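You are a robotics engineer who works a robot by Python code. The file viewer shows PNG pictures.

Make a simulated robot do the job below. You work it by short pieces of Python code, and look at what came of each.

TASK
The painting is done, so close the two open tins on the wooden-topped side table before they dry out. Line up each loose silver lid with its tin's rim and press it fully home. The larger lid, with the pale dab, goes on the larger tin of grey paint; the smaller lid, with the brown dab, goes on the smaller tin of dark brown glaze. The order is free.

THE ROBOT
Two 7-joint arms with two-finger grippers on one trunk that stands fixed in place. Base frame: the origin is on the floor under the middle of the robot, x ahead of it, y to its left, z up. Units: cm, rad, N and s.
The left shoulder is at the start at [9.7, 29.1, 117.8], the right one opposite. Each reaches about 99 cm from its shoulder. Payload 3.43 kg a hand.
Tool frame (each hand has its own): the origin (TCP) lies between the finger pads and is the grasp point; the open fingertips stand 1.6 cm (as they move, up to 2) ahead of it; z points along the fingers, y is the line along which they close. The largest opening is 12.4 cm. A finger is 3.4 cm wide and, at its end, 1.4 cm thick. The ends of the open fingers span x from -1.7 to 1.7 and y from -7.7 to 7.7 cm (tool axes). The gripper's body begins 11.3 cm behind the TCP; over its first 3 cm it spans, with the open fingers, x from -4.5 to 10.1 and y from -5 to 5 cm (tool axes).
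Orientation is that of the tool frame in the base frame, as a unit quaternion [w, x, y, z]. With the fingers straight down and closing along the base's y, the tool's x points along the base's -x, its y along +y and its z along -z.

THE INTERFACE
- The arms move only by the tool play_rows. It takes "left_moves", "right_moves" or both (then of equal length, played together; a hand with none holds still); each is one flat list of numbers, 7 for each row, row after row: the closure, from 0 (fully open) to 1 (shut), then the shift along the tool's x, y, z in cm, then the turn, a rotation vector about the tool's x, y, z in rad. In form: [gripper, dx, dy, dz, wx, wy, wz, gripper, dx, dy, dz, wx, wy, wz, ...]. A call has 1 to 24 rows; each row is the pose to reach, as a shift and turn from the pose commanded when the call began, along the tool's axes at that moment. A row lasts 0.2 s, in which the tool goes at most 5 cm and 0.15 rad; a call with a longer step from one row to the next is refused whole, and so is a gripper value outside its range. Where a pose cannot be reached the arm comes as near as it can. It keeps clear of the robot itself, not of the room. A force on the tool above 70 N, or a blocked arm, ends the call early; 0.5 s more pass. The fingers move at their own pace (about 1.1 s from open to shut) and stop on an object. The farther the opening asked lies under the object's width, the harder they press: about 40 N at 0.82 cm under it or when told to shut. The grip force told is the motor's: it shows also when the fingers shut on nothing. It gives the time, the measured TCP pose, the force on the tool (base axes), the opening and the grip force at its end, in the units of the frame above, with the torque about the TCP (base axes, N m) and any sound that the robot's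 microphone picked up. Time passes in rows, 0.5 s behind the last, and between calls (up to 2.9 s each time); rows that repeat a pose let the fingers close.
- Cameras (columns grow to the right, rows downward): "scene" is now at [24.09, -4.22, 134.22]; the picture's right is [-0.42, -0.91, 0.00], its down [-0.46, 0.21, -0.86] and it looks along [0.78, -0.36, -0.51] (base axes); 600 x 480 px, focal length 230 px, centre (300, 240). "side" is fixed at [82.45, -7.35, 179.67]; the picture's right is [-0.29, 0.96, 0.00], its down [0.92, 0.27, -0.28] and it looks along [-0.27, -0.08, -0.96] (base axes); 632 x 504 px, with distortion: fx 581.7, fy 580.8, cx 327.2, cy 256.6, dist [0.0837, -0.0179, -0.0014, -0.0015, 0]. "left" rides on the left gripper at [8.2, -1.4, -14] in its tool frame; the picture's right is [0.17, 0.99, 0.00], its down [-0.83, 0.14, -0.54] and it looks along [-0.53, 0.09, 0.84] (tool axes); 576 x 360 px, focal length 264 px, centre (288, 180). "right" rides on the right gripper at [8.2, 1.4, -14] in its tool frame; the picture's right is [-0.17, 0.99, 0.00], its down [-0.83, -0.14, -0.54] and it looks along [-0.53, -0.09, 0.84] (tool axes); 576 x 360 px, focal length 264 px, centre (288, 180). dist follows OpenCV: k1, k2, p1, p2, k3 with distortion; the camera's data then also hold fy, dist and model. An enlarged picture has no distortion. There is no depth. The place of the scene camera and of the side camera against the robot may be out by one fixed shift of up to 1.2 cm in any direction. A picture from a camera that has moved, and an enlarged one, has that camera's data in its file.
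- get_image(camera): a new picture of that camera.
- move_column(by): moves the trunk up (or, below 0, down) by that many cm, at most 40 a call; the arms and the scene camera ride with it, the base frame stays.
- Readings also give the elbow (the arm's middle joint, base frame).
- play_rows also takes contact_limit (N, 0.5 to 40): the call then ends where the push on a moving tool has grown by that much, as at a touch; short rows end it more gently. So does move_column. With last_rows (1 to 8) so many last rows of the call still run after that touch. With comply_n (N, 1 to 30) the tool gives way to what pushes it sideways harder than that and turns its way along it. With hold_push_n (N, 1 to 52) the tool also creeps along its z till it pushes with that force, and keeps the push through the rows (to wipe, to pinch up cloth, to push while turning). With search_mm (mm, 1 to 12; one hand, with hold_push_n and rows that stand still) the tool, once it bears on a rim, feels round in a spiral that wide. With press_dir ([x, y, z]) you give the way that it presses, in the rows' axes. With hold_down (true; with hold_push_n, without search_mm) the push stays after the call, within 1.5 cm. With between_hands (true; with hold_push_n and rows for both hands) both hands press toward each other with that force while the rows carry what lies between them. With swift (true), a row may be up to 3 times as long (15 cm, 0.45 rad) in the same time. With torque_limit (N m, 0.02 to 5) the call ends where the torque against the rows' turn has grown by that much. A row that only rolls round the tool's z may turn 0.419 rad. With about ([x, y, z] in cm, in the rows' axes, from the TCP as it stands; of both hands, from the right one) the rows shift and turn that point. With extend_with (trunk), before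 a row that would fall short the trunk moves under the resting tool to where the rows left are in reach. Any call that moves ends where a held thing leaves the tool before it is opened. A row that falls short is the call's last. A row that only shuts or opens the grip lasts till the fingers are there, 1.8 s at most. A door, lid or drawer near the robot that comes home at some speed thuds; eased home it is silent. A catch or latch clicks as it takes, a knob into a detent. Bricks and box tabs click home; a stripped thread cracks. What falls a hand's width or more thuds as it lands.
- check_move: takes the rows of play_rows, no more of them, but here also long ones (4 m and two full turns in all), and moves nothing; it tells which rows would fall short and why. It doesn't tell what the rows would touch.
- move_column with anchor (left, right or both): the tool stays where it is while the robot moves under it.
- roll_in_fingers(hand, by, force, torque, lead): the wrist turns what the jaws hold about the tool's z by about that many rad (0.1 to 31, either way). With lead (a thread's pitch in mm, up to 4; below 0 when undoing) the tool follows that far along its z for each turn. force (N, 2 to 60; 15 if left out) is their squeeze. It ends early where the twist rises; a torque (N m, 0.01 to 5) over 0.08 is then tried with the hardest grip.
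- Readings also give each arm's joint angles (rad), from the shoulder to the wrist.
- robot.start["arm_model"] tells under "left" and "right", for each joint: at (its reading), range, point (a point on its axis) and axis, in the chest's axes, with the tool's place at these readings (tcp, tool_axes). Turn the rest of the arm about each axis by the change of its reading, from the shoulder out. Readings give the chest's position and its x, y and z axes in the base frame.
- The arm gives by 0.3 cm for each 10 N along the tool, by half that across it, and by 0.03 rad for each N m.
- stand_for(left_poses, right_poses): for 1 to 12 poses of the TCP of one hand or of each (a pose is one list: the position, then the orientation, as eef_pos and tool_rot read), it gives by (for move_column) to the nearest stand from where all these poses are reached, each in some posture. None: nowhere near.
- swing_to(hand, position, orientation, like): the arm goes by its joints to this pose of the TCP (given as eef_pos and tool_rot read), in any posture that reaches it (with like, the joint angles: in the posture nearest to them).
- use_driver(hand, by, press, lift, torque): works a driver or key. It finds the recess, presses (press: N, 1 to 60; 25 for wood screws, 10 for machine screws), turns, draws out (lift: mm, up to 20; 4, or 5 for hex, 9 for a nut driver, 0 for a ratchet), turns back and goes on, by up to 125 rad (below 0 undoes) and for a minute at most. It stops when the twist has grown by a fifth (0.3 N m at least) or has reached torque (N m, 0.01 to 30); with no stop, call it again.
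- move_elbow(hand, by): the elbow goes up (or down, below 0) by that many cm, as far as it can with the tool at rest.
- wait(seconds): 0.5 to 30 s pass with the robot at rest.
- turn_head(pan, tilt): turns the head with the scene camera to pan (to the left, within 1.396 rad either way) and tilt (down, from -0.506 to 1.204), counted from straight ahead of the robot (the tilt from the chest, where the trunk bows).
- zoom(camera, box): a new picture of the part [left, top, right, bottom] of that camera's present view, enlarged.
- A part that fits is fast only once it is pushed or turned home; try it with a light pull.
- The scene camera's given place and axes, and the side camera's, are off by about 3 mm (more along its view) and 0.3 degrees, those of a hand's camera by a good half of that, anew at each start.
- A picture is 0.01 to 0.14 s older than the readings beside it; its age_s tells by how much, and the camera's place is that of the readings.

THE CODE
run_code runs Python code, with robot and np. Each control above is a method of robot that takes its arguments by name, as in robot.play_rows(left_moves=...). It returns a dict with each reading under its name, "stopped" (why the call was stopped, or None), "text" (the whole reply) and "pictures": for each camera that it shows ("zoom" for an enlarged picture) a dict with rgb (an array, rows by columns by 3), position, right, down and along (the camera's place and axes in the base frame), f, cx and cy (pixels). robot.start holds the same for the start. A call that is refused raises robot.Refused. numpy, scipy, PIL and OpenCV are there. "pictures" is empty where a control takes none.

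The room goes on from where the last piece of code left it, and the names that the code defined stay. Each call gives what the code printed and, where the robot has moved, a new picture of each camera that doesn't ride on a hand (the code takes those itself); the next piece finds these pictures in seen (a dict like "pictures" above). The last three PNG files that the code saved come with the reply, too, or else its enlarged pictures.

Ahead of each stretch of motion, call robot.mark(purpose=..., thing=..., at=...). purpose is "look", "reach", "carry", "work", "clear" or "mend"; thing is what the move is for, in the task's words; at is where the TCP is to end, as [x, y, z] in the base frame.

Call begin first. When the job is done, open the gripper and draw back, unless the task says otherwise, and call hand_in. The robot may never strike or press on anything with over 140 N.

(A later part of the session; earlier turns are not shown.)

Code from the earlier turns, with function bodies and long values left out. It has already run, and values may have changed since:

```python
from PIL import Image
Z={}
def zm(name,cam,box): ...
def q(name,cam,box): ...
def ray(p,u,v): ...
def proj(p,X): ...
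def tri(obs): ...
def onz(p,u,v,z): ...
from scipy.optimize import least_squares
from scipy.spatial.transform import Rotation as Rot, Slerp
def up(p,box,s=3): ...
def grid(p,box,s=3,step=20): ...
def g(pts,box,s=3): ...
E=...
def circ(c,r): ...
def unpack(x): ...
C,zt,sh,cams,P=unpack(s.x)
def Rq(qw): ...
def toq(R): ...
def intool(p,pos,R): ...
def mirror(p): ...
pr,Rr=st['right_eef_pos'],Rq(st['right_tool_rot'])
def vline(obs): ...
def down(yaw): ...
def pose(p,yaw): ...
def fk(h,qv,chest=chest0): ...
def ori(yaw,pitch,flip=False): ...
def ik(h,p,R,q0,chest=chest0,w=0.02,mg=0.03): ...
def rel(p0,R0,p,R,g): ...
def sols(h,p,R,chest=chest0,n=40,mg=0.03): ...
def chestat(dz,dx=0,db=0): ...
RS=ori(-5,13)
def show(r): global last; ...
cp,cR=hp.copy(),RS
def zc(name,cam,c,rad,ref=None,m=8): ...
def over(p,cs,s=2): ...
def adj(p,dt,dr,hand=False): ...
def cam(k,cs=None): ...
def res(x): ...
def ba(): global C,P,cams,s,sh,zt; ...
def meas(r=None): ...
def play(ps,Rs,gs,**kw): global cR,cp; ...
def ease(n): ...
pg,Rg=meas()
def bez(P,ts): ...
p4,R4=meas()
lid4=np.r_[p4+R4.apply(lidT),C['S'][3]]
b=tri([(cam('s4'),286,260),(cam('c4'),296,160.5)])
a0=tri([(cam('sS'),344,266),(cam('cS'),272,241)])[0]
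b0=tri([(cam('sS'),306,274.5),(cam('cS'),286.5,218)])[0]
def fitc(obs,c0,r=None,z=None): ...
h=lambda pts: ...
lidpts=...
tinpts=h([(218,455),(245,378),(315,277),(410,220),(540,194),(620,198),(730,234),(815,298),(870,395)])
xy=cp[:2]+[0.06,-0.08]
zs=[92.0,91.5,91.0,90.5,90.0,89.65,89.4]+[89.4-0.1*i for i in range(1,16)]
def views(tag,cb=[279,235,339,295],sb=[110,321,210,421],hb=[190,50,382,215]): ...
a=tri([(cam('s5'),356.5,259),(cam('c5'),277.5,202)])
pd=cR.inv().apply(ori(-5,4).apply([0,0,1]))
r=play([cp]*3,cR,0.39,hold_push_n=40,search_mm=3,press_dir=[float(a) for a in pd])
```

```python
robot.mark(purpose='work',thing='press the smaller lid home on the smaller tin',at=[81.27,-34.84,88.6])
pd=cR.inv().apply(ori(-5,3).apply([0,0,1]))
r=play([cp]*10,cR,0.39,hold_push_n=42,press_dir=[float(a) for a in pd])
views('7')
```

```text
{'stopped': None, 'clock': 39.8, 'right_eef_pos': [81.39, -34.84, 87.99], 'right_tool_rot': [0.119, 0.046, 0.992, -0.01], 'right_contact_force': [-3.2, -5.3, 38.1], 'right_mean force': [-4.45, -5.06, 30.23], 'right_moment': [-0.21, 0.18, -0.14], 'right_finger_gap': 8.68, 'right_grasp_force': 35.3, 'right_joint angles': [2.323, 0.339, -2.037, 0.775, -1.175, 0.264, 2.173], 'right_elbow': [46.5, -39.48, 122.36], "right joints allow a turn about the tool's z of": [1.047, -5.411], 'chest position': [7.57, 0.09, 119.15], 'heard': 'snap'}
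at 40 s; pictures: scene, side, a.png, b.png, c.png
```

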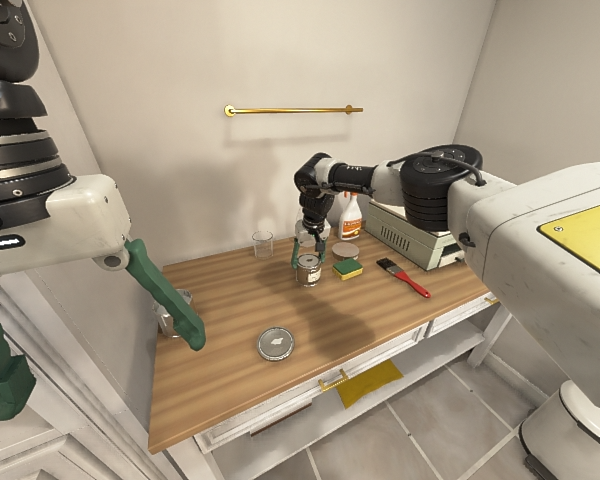

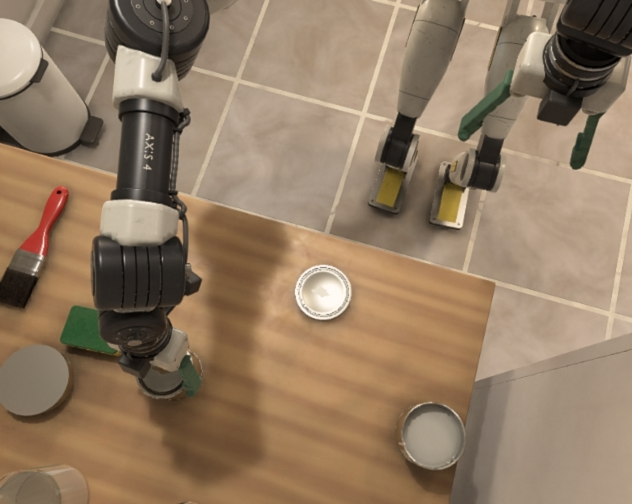

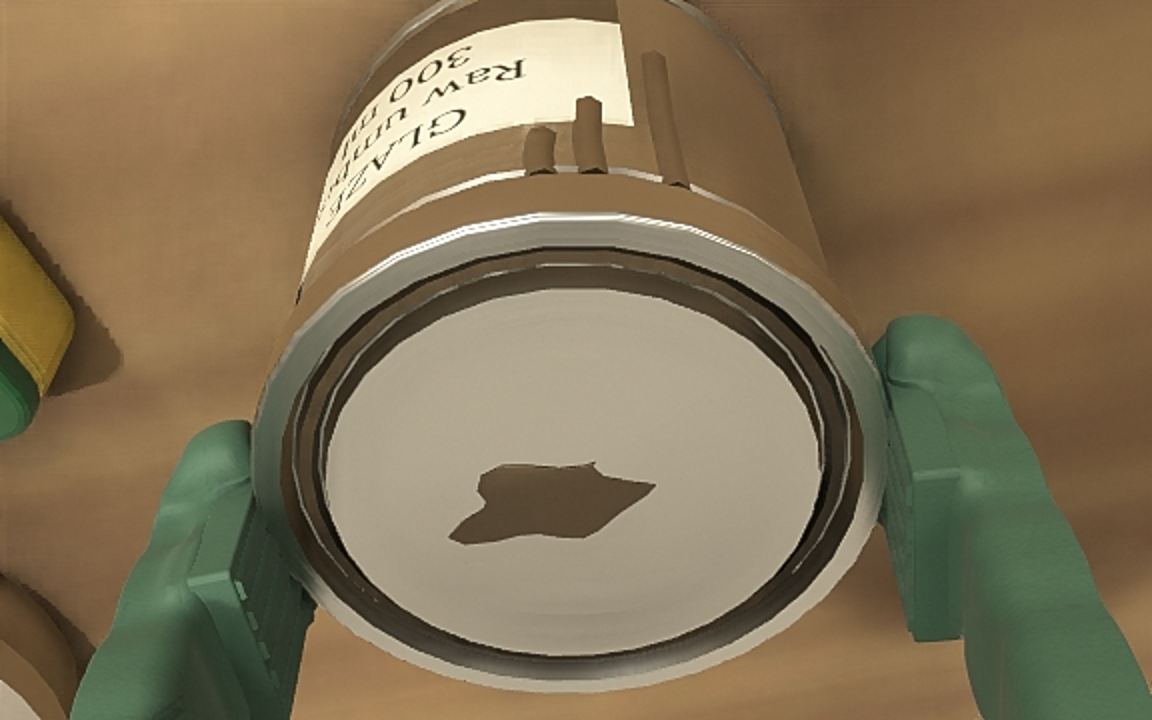

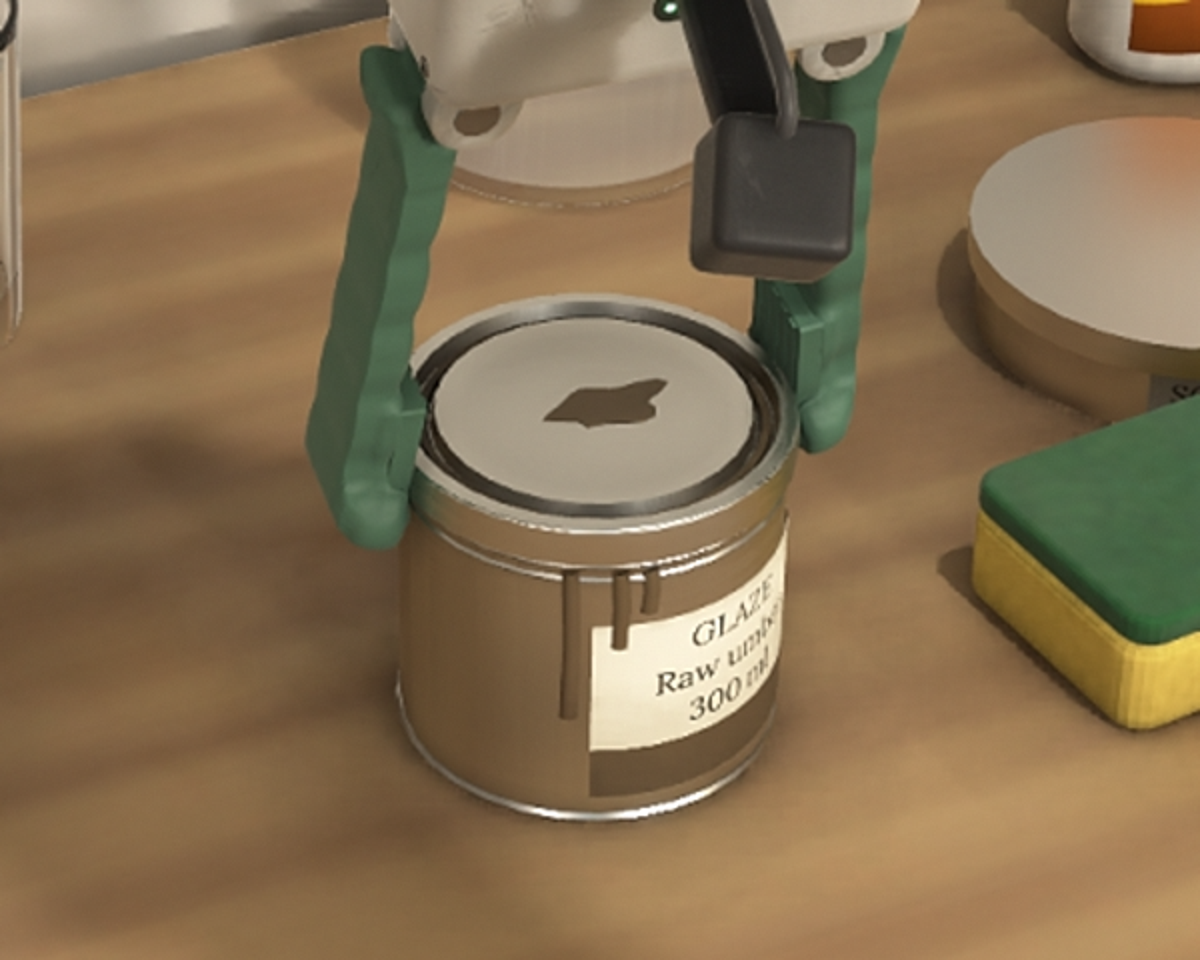

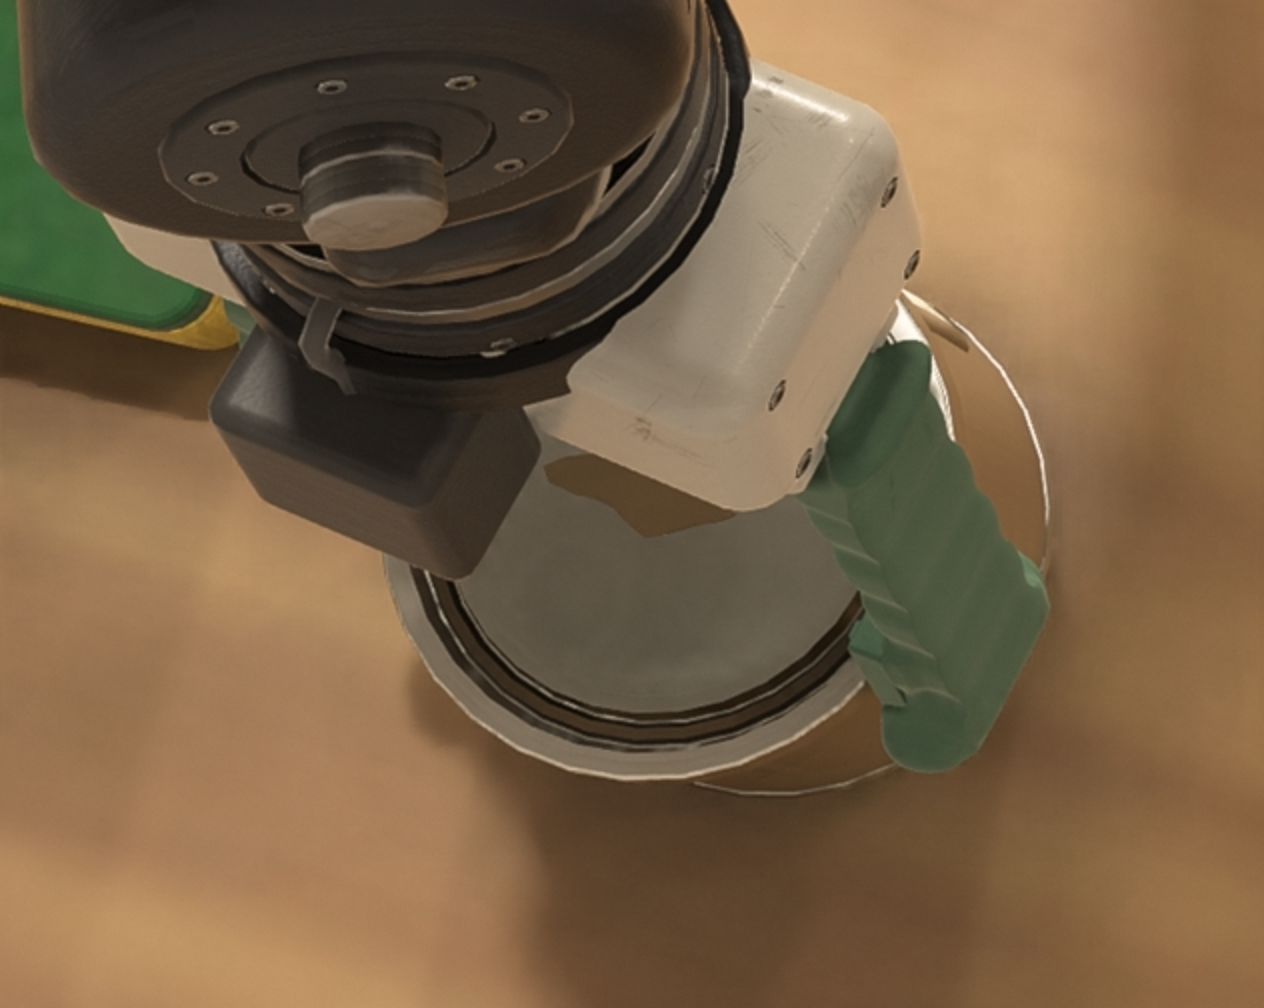

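```python
print(r['text'])
r2=robot.get_image(camera='right'); print(r2['text'])
r2=robot.wait(seconds=0.5); show(r2)
q('l7','left',[55,195,115,250]); q('c7b','scene',[289,250,329,290]); q('r7b','right',[220,70,360,160])
Image.fromarray(over(Z['l7'],[])).save('a.png');Image.fromarray(over(Z['c7b'],[])).save('b.png');Image.fromarray(over(Z['r7b'],[])).save('c.png')
```

```text
clock: 39.8
left_eef_pos: [42.67, 5.03, 113.72]
left_tool_rot: [0.002, 0.0, 1.0, -0.001]
left_contact_force: [-0.9, -0.2, -0.1]
left_mean force: [0.18, 0.01, -0.14]
left_moment: [0.03, 0.04, -0.03]
left_finger_gap: 12.4
left_grasp_force: 0.0
left_joint angles: [2.918, 0.195, -1.573, 1.885, -1.461, 0.744, -2.983]
left_elbow: [37.69, 33.58, 143.92]
right_eef_pos: [81.39, -34.84, 87.99]
right_tool_rot: [0.119, 0.046, 0.992, -0.01]
right_contact_force: [-3.2, -5.3, 38.1]
right_mean force: [-4.45, -5.06, 30.23]
right_moment: [-0.21, 0.18, -0.14]
right_finger_gap: 8.68
right_grasp_force: 35.3
right_joint angles: [2.323, 0.339, -2.037, 0.775, -1.175, 0.264, 2.173]
right_elbow: [46.5, -39.48, 122.36]
right joints allow a turn about the tool's z of: [1.047, -5.411]
trunk travel left (down, up): [-33.1, 26.0]
chest position: [7.57, 0.09, 119.15]
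chest axes: [[0.829, -0.0006, -0.5593], [0.0, 1.0, -0.001], [0.5593, 0.0008, 0.829]]
head pan, tilt: [-0.433, 0.536]
heard: snap
taken
{'stopped': None, 'clock': 40.3, 'right_eef_pos': [81.39, -34.84, 87.98], 'right_tool_rot': [0.118, 0.047, 0.992, -0.009], 'right_contact_force': [-3.4, -5.8, 38.9], 'right_mean force': [-3.76, -5.74, 38.63], 'right_moment': [-0.16, 0.25, -0.13], 'right_finger_gap': 8.68, 'right_grasp_force': 34.8, 'right_joint angles': [2.323, 0.339, -2.037, 0.773, -1.175, 0.264, 2.171], 'right_elbow': [46.5, -39.48, 122.36], 'chest position': [7.57, 0.09, 119.14]}
at 40 s; pictures: scene, side, a.png, b.png, c.png
```

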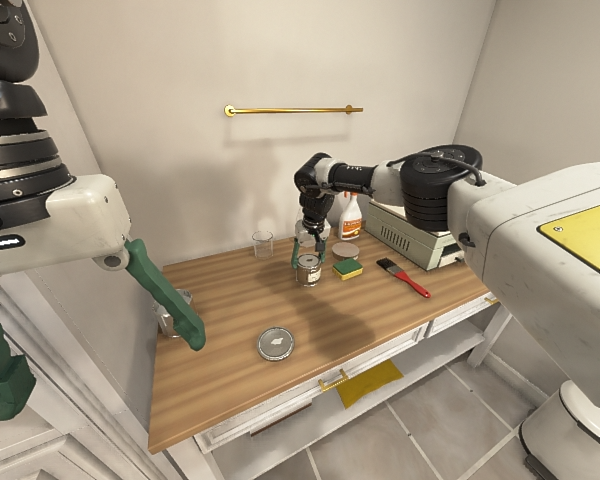

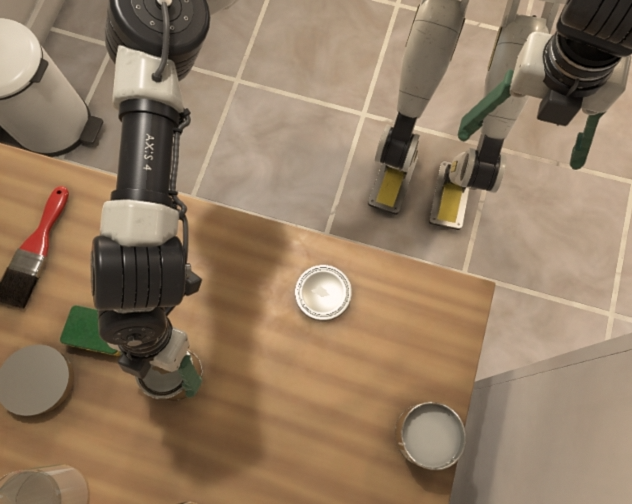

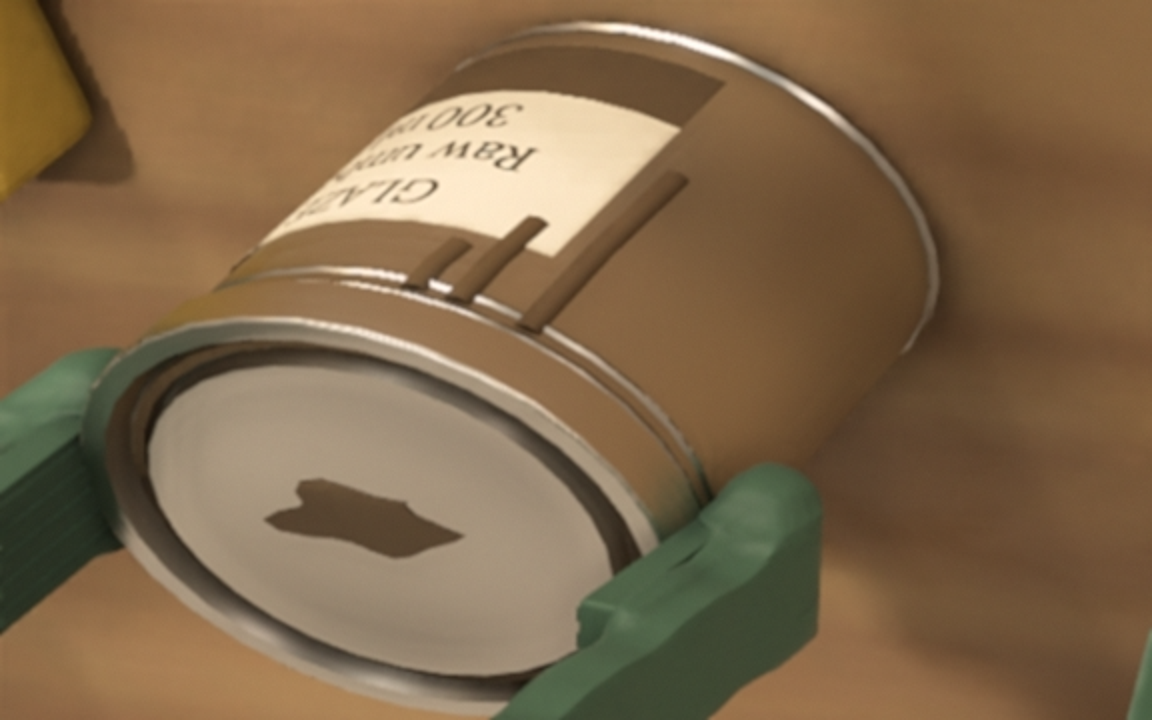

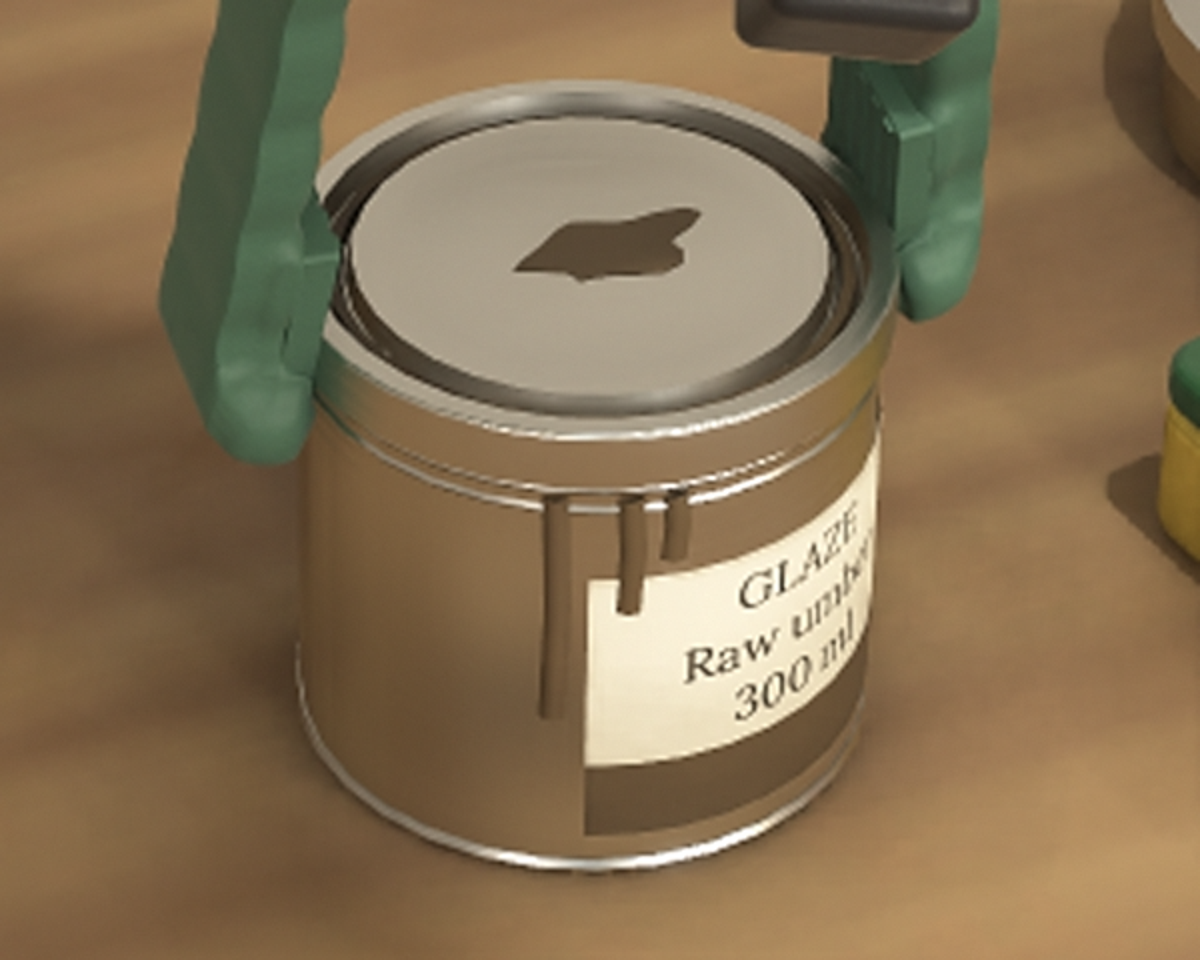

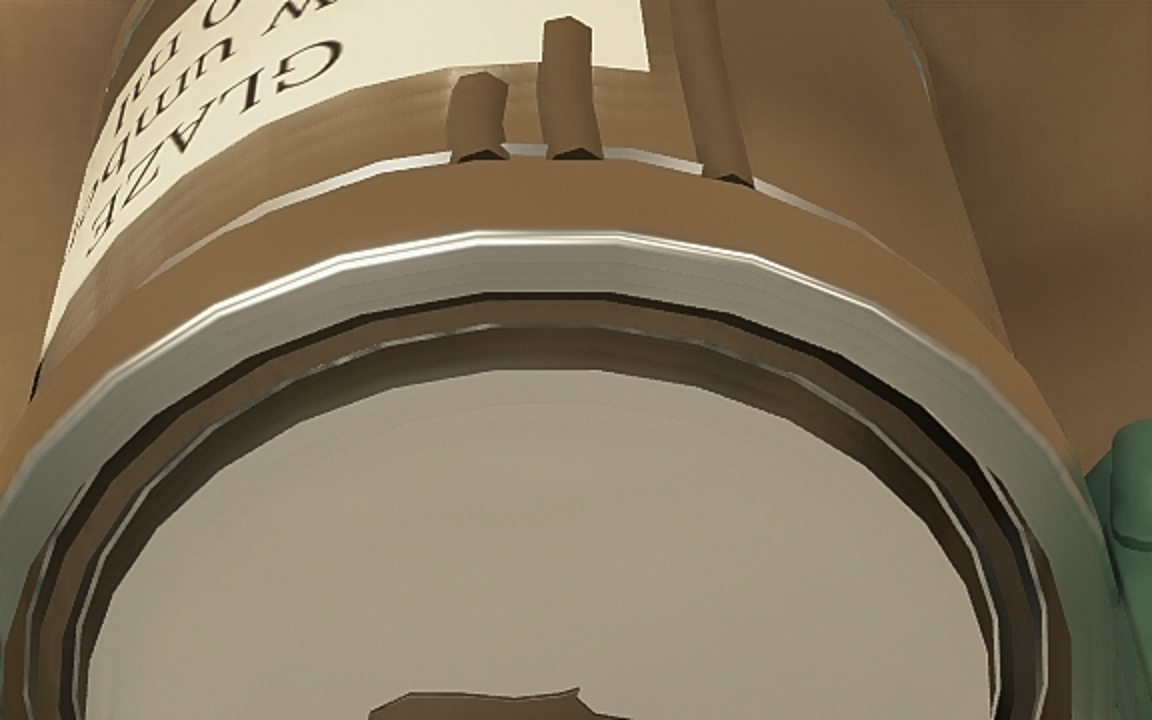

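```python
upv=-ori(-5,3).apply([0,0,1])
robot.mark(purpose='work',thing='light pull on the smaller lid to check that it holds',at=[81.35,-34.84,88.6])
r=play([cp+upv*d for d in (0.3,0.7,1.1,1.4,1.65,1.85,1.85,1.85,1.85)],cR,0.39)
views('8')
```

```text
{'stopped': None, 'clock': 42.1, 'right_eef_pos': [81.42, -34.83, 87.98], 'right_tool_rot': [0.117, 0.044, 0.992, -0.009], 'right_contact_force': [-2.3, -3.1, 7.4], 'right_mean force': [-2.72, -3.14, 7.93], 'right_moment': [-0.17, -0.11, -0.08], 'right_finger_gap': 8.68, 'right_grasp_force': 34.3, 'right_joint angles': [2.328, 0.344, -2.028, 0.784, -1.183, 0.26, 2.168], 'right_elbow': [46.47, -39.05, 122.12], "right joints allow a turn about the tool's z of": [1.047, -5.411], 'chest position': [7.97, -0.02, 118.92]}
at 42 s; pictures: scene, side, a.png, b.png, c.png
```

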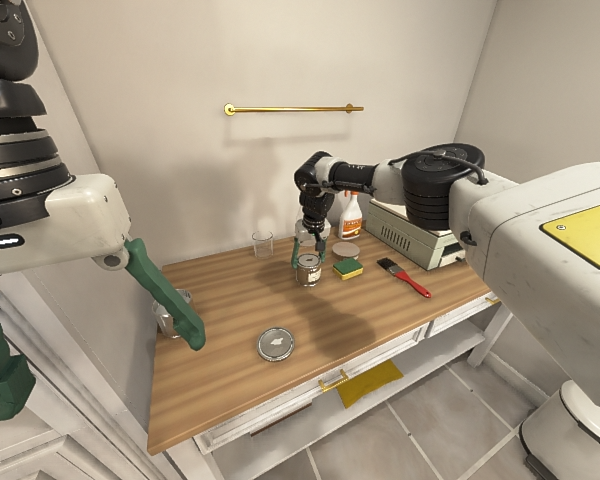

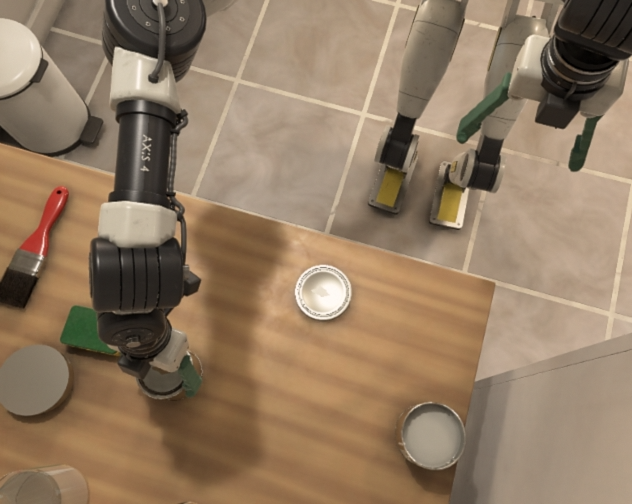

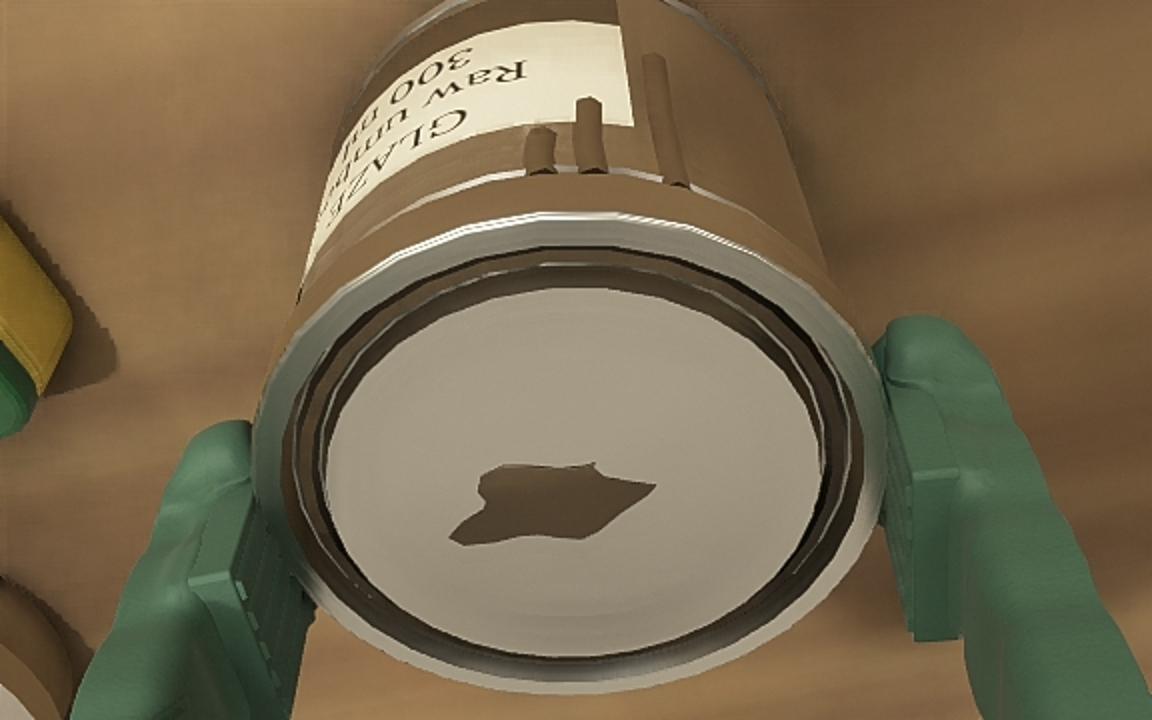

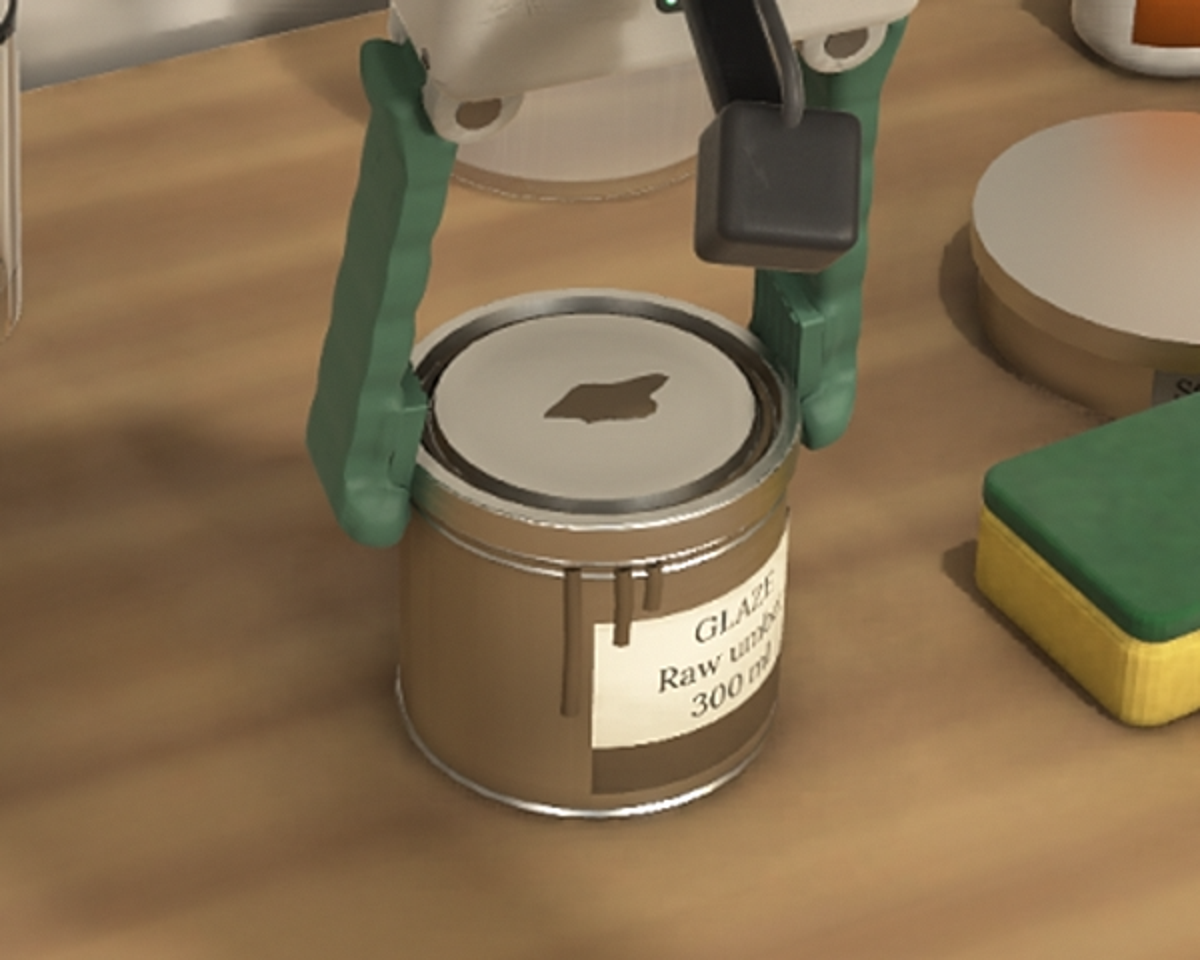

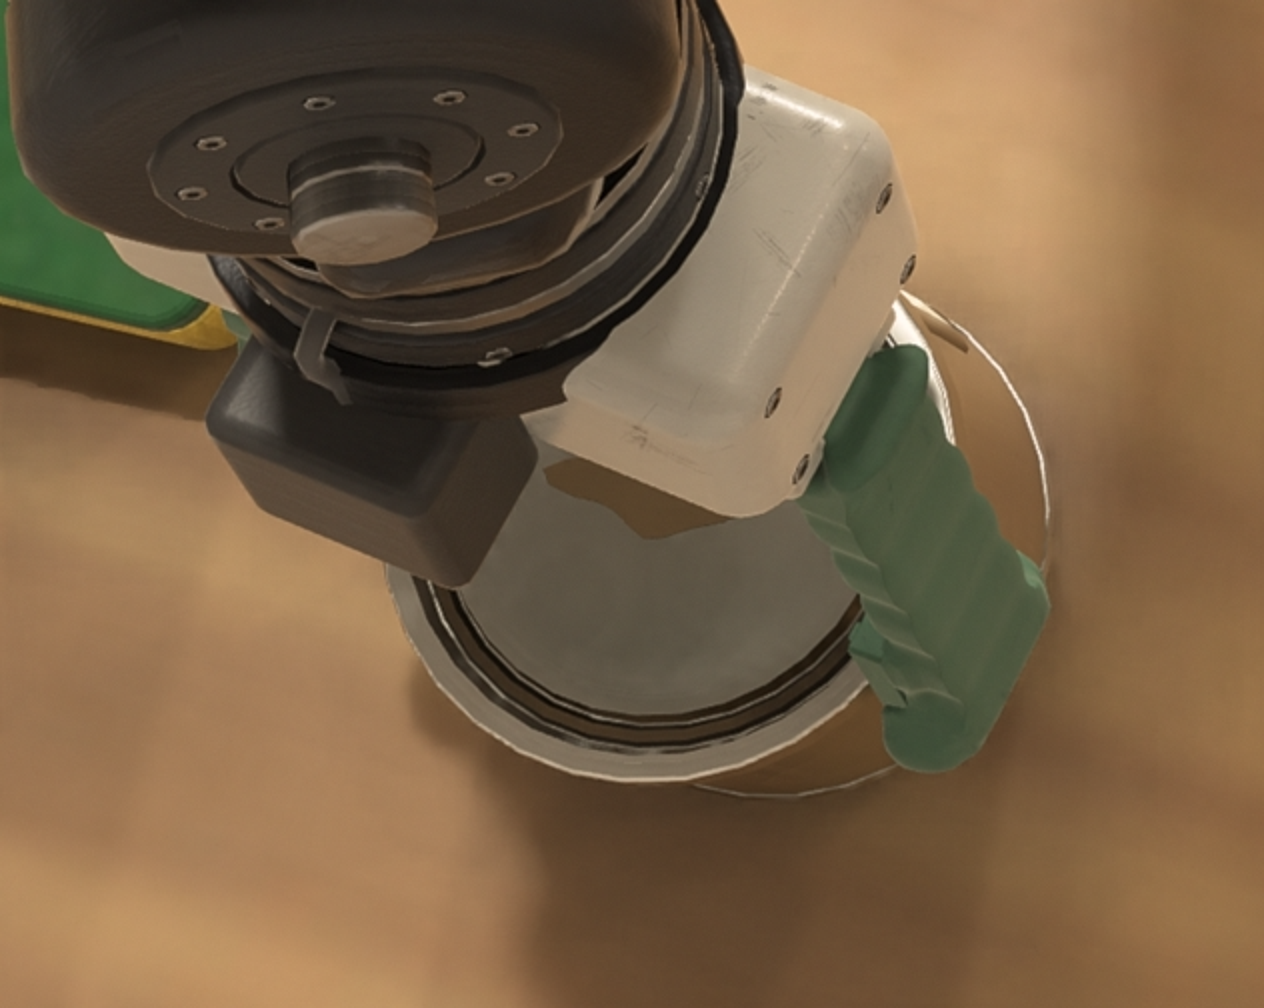

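```python
d=np.array([-0.08,-0.1,1.2])
r=play([cp+d*t for t in (0.25,0.55,0.8,1,1,1,1)],cR,0.39)
views('9')
```

```text
{'stopped': None, 'clock': 43.6, 'right_eef_pos': [81.4, -34.84, 88.54], 'right_tool_rot': [0.114, 0.042, 0.993, -0.005], 'right_contact_force': [-0.2, 0.3, -3.9], 'right_mean force': [0.08, -0.04, -4.03], 'right_moment': [-0.01, 0.03, 0.0], 'right_finger_gap': 8.68, 'right_grasp_force': 34.2, 'right_joint angles': [2.337, 0.344, -2.025, 0.778, -1.197, 0.271, 2.155], 'right_elbow': [46.64, -39.4, 122.6], "right joints allow a turn about the tool's z of": [1.047, -5.411], 'chest position': [7.98, 0.06, 119.0]}
at 44 s; pictures: scene, side, a.png, b.png, c.png
```

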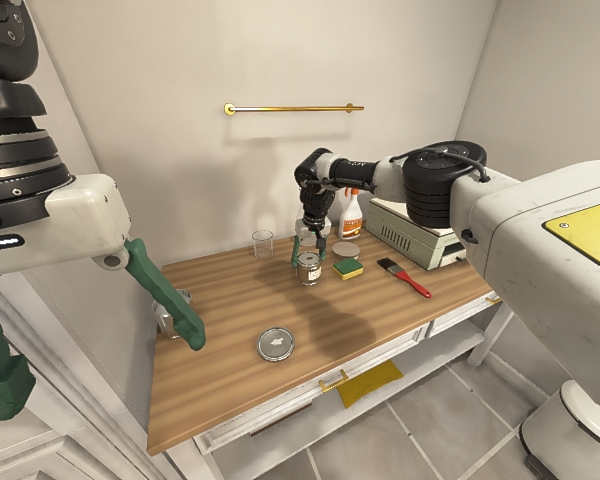

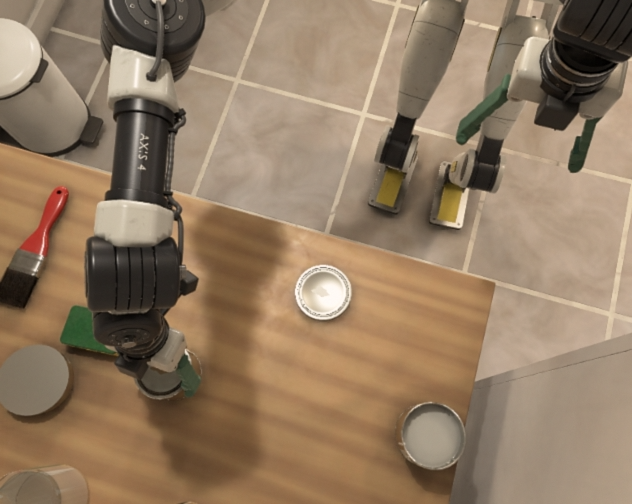

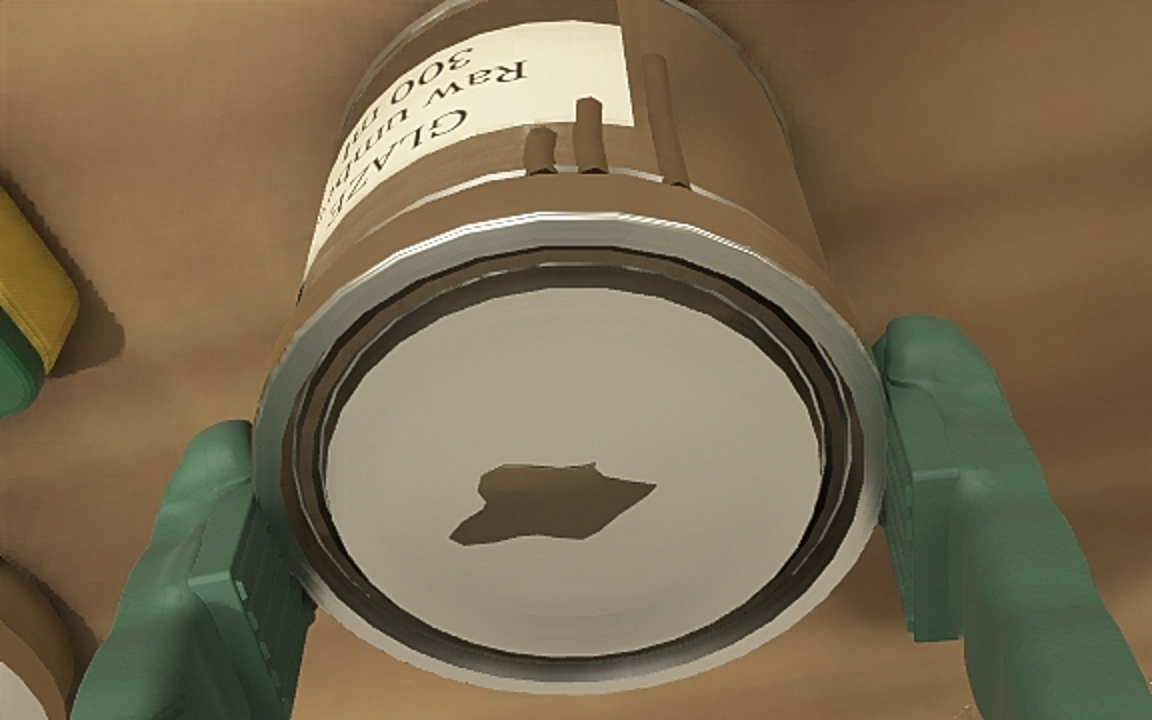

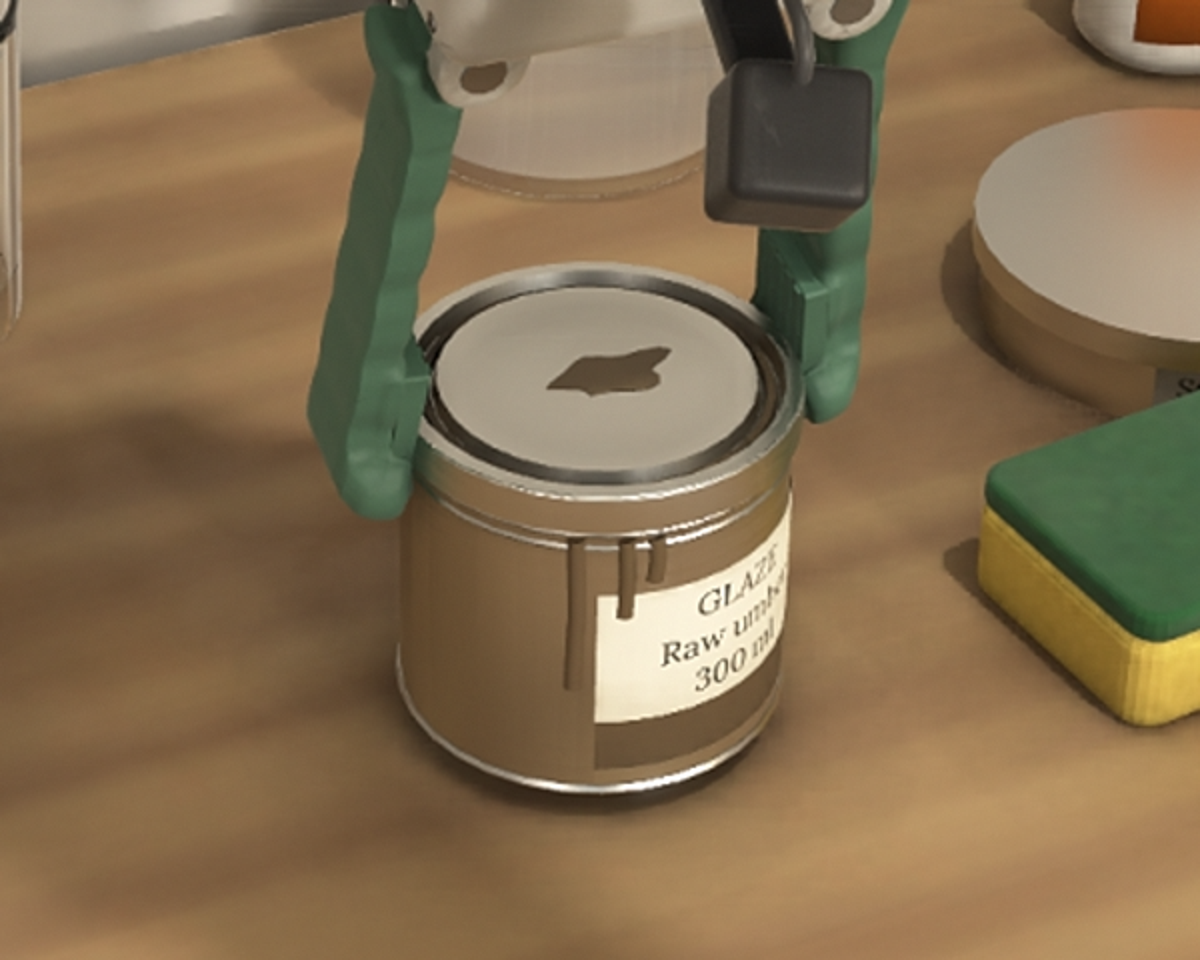

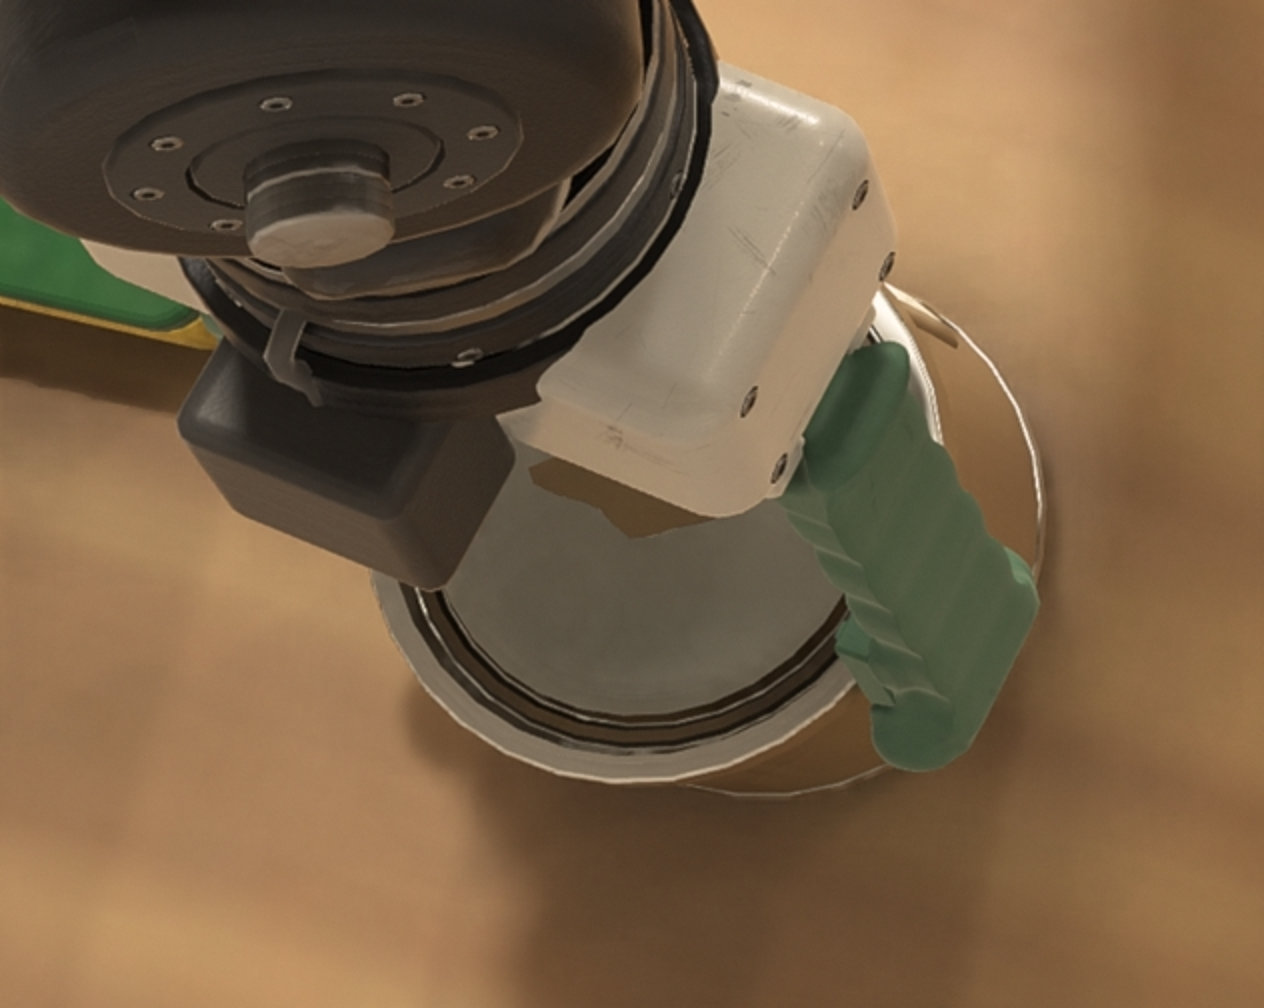

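```python
robot.mark(purpose='work',thing='set the closed smaller tin back after the light pull',at=[81.4,-34.84,88.0])
r=play([cp+np.array([0,0,-z]) for z in (0.25,0.5,0.7,0.82)],cR,0.39)
cp=np.array(r['right_eef_pos'])-[0,0,0.05]; cR=RS
for yL,yT,pt in ((15,33,25),(20,30,26),(15,35,24),(20,33,27)):
    fL=ori(yL,90).apply([0,0,1]); fT=ori(yT,90).apply([0,0,1])
    gL=np.r_[C['L'][:2],82.0]+0.3*fL; gT=np.r_[C['TL'][:2],90.7]+0.3*fT
    way=[(cp+[-1,0,5],RS),(np.array([70,-26,93]),ori(yL/2,19)),(gL+[-1.5,-0.5,6],ori(yL,pt)),(gL,ori(yL,pt)),(gL+[1,1,7],ori(yL,pt)),(gT+[-8,-10,3],ori((yL+yT)/2,pt)),(gT+[0,0,3],ori(yT,pt)),(gT,ori(yT,pt)),(gT+0.4*fT-[0,0,4.2],ori(yT,pt))]
    print(yL,yT,pt,robot.check_move(right_moves=sum([rel(cp,cR,p,R,0) for p,R in way],[]))['text'])
```

```text
{'stopped': None, 'clock': 44.9, 'right_eef_pos': [81.26, -34.71, 87.96], 'right_tool_rot': [0.115, 0.043, 0.992, -0.008], 'right_contact_force': [-0.4, -1.4, 0.5], 'right_moment': [-0.18, -0.11, -0.07], 'right_finger_gap': 8.68, 'right_grasp_force': 34.2, 'right_joint angles': [2.327, 0.346, -2.019, 0.789, -1.189, 0.253, 2.164], 'right_elbow': [46.8, -39.44, 122.36], "right joints allow a turn about the tool's z of": [1.047, -5.411], 'chest position': [7.94, 0.08, 119.01]}
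15 33 25 right hand would fall short: row 7 (row 7: the arm would meet the robot's body; short by 2.1 cm and 0.017 rad; another posture of the arm reaches the last pose; with extend_with the robot looks for a place from which the rows are in reach)
20 30 26 every row is in reach
15 35 24 right hand would fall short: row 7 (row 7: the arm would meet the robot's body; short by 1.9 cm and 0.035 rad; another posture of the arm reaches the last pose; with extend_with the robot looks for a place from which the rows are in reach)
20 33 27 every row is in reach
at 45 s; pictures: scene, side
```

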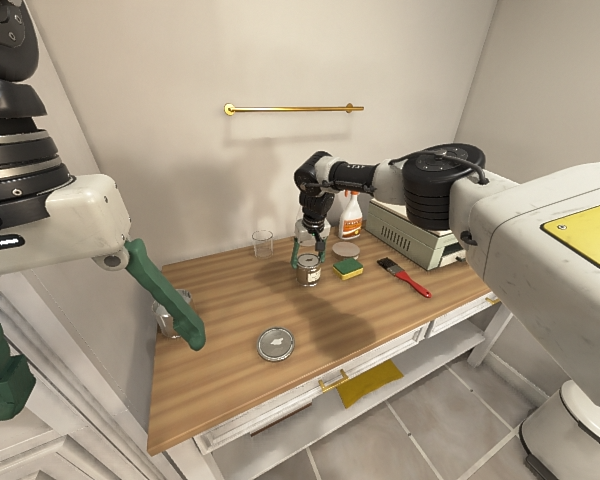

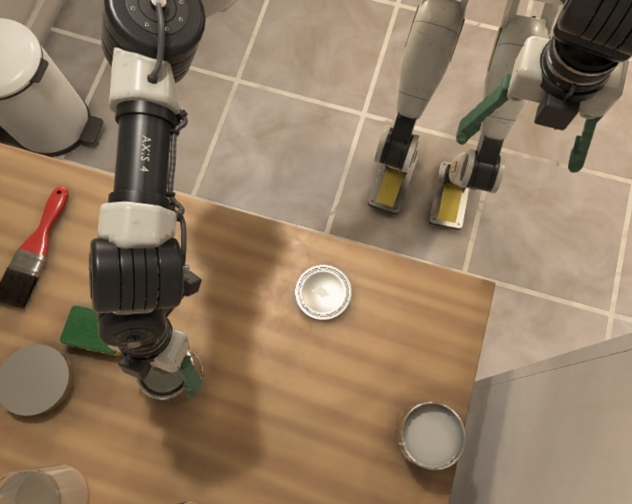

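```python
PT_=27.5; yL=20
RL=ori(yL,PT_); fL=ori(yL,90).apply([0,0,1]); gL=np.r_[C['L'][:2],82.0]+0.3*fL
hv=gL-1.0*fL+[0,0,5]
robot.mark(purpose='clear',thing='closed smaller tin',at=[float(a) for a in cp+[-0.6,0,3.6]])
r=play([cp,cp+[0,0,0.5],cp+[-0.2,0,1.8],cp+[-0.6,0,3.6]],cR,0.09)
robot.mark(purpose='reach',thing='larger lid with the pale dab',at=[float(a) for a in hv])
ts=ease(14); sl=Slerp([0,1],Rot.concatenate([cR,RL]))
r=play(bez([cp,cp+[-4,1.5,3.5],hv+[1,-3,7],hv],ts),[sl(t) for t in ts],0.09)
print(cp,toq(cR))
Z['r10']=robot.get_image(camera='right')['pictures']['right']
zc('r10L','right',C['L'][:3],4.9,m=14); q('c10','scene',[289,250,329,290]); q('s10','side',[117,321,217,421])
Image.fromarray(over(cam('r10'),[C['L'],C['TL']])).save('a.png');Image.fromarray(over(cam('r10L'),[C['L']])).save('b.png')
Image.fromarray(np.hstack([Z['c10']['rgb'],Z['s10']['rgb'][:480]])).save('c.png')
```

```text
{'stopped': None, 'clock': 46.5, 'right_eef_pos': [80.81, -34.65, 91.54], 'right_tool_rot': [0.112, 0.042, 0.993, -0.007], 'right_contact_force': [0.6, 0.5, -0.3], 'right_moment': [0.0, 0.04, -0.02], 'right_finger_gap': 11.34, 'right_grasp_force': 0.1, 'right_joint angles': [2.384, 0.36, -1.997, 0.817, -1.255, 0.264, 2.157], 'right_elbow': [46.08, -39.74, 124.31], "right joints allow a turn about the tool's z of": [1.047, -5.411], 'chest position': [7.93, 0.1, 119.01]}
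{'stopped': None, 'clock': 49.8, 'right_eef_pos': [60.42, -15.79, 86.99], 'right_tool_rot': [0.235, -0.167, 0.957, 0.042], 'right_contact_force': [0.5, -0.4, -0.4], 'right_moment': [0.01, -0.02, 0.01], 'right_finger_gap': 11.34, 'right_grasp_force': 0.1, 'right_joint angles': [2.354, 0.576, -1.876, 2.068, -1.101, -0.391, 2.66], 'right_elbow': [43.25, -47.42, 123.23], "right joints allow a turn about the tool's z of": [0.349, -5.76], 'chest position': [7.96, 0.08, 118.99]}
[ 60.254 -15.669  87.   ] [0.23407490954444024, -0.16867178031429714, 0.9565852011790253, 0.0412737220595782]
at 50 s; pictures: scene, side, a.png, b.png, c.png
```

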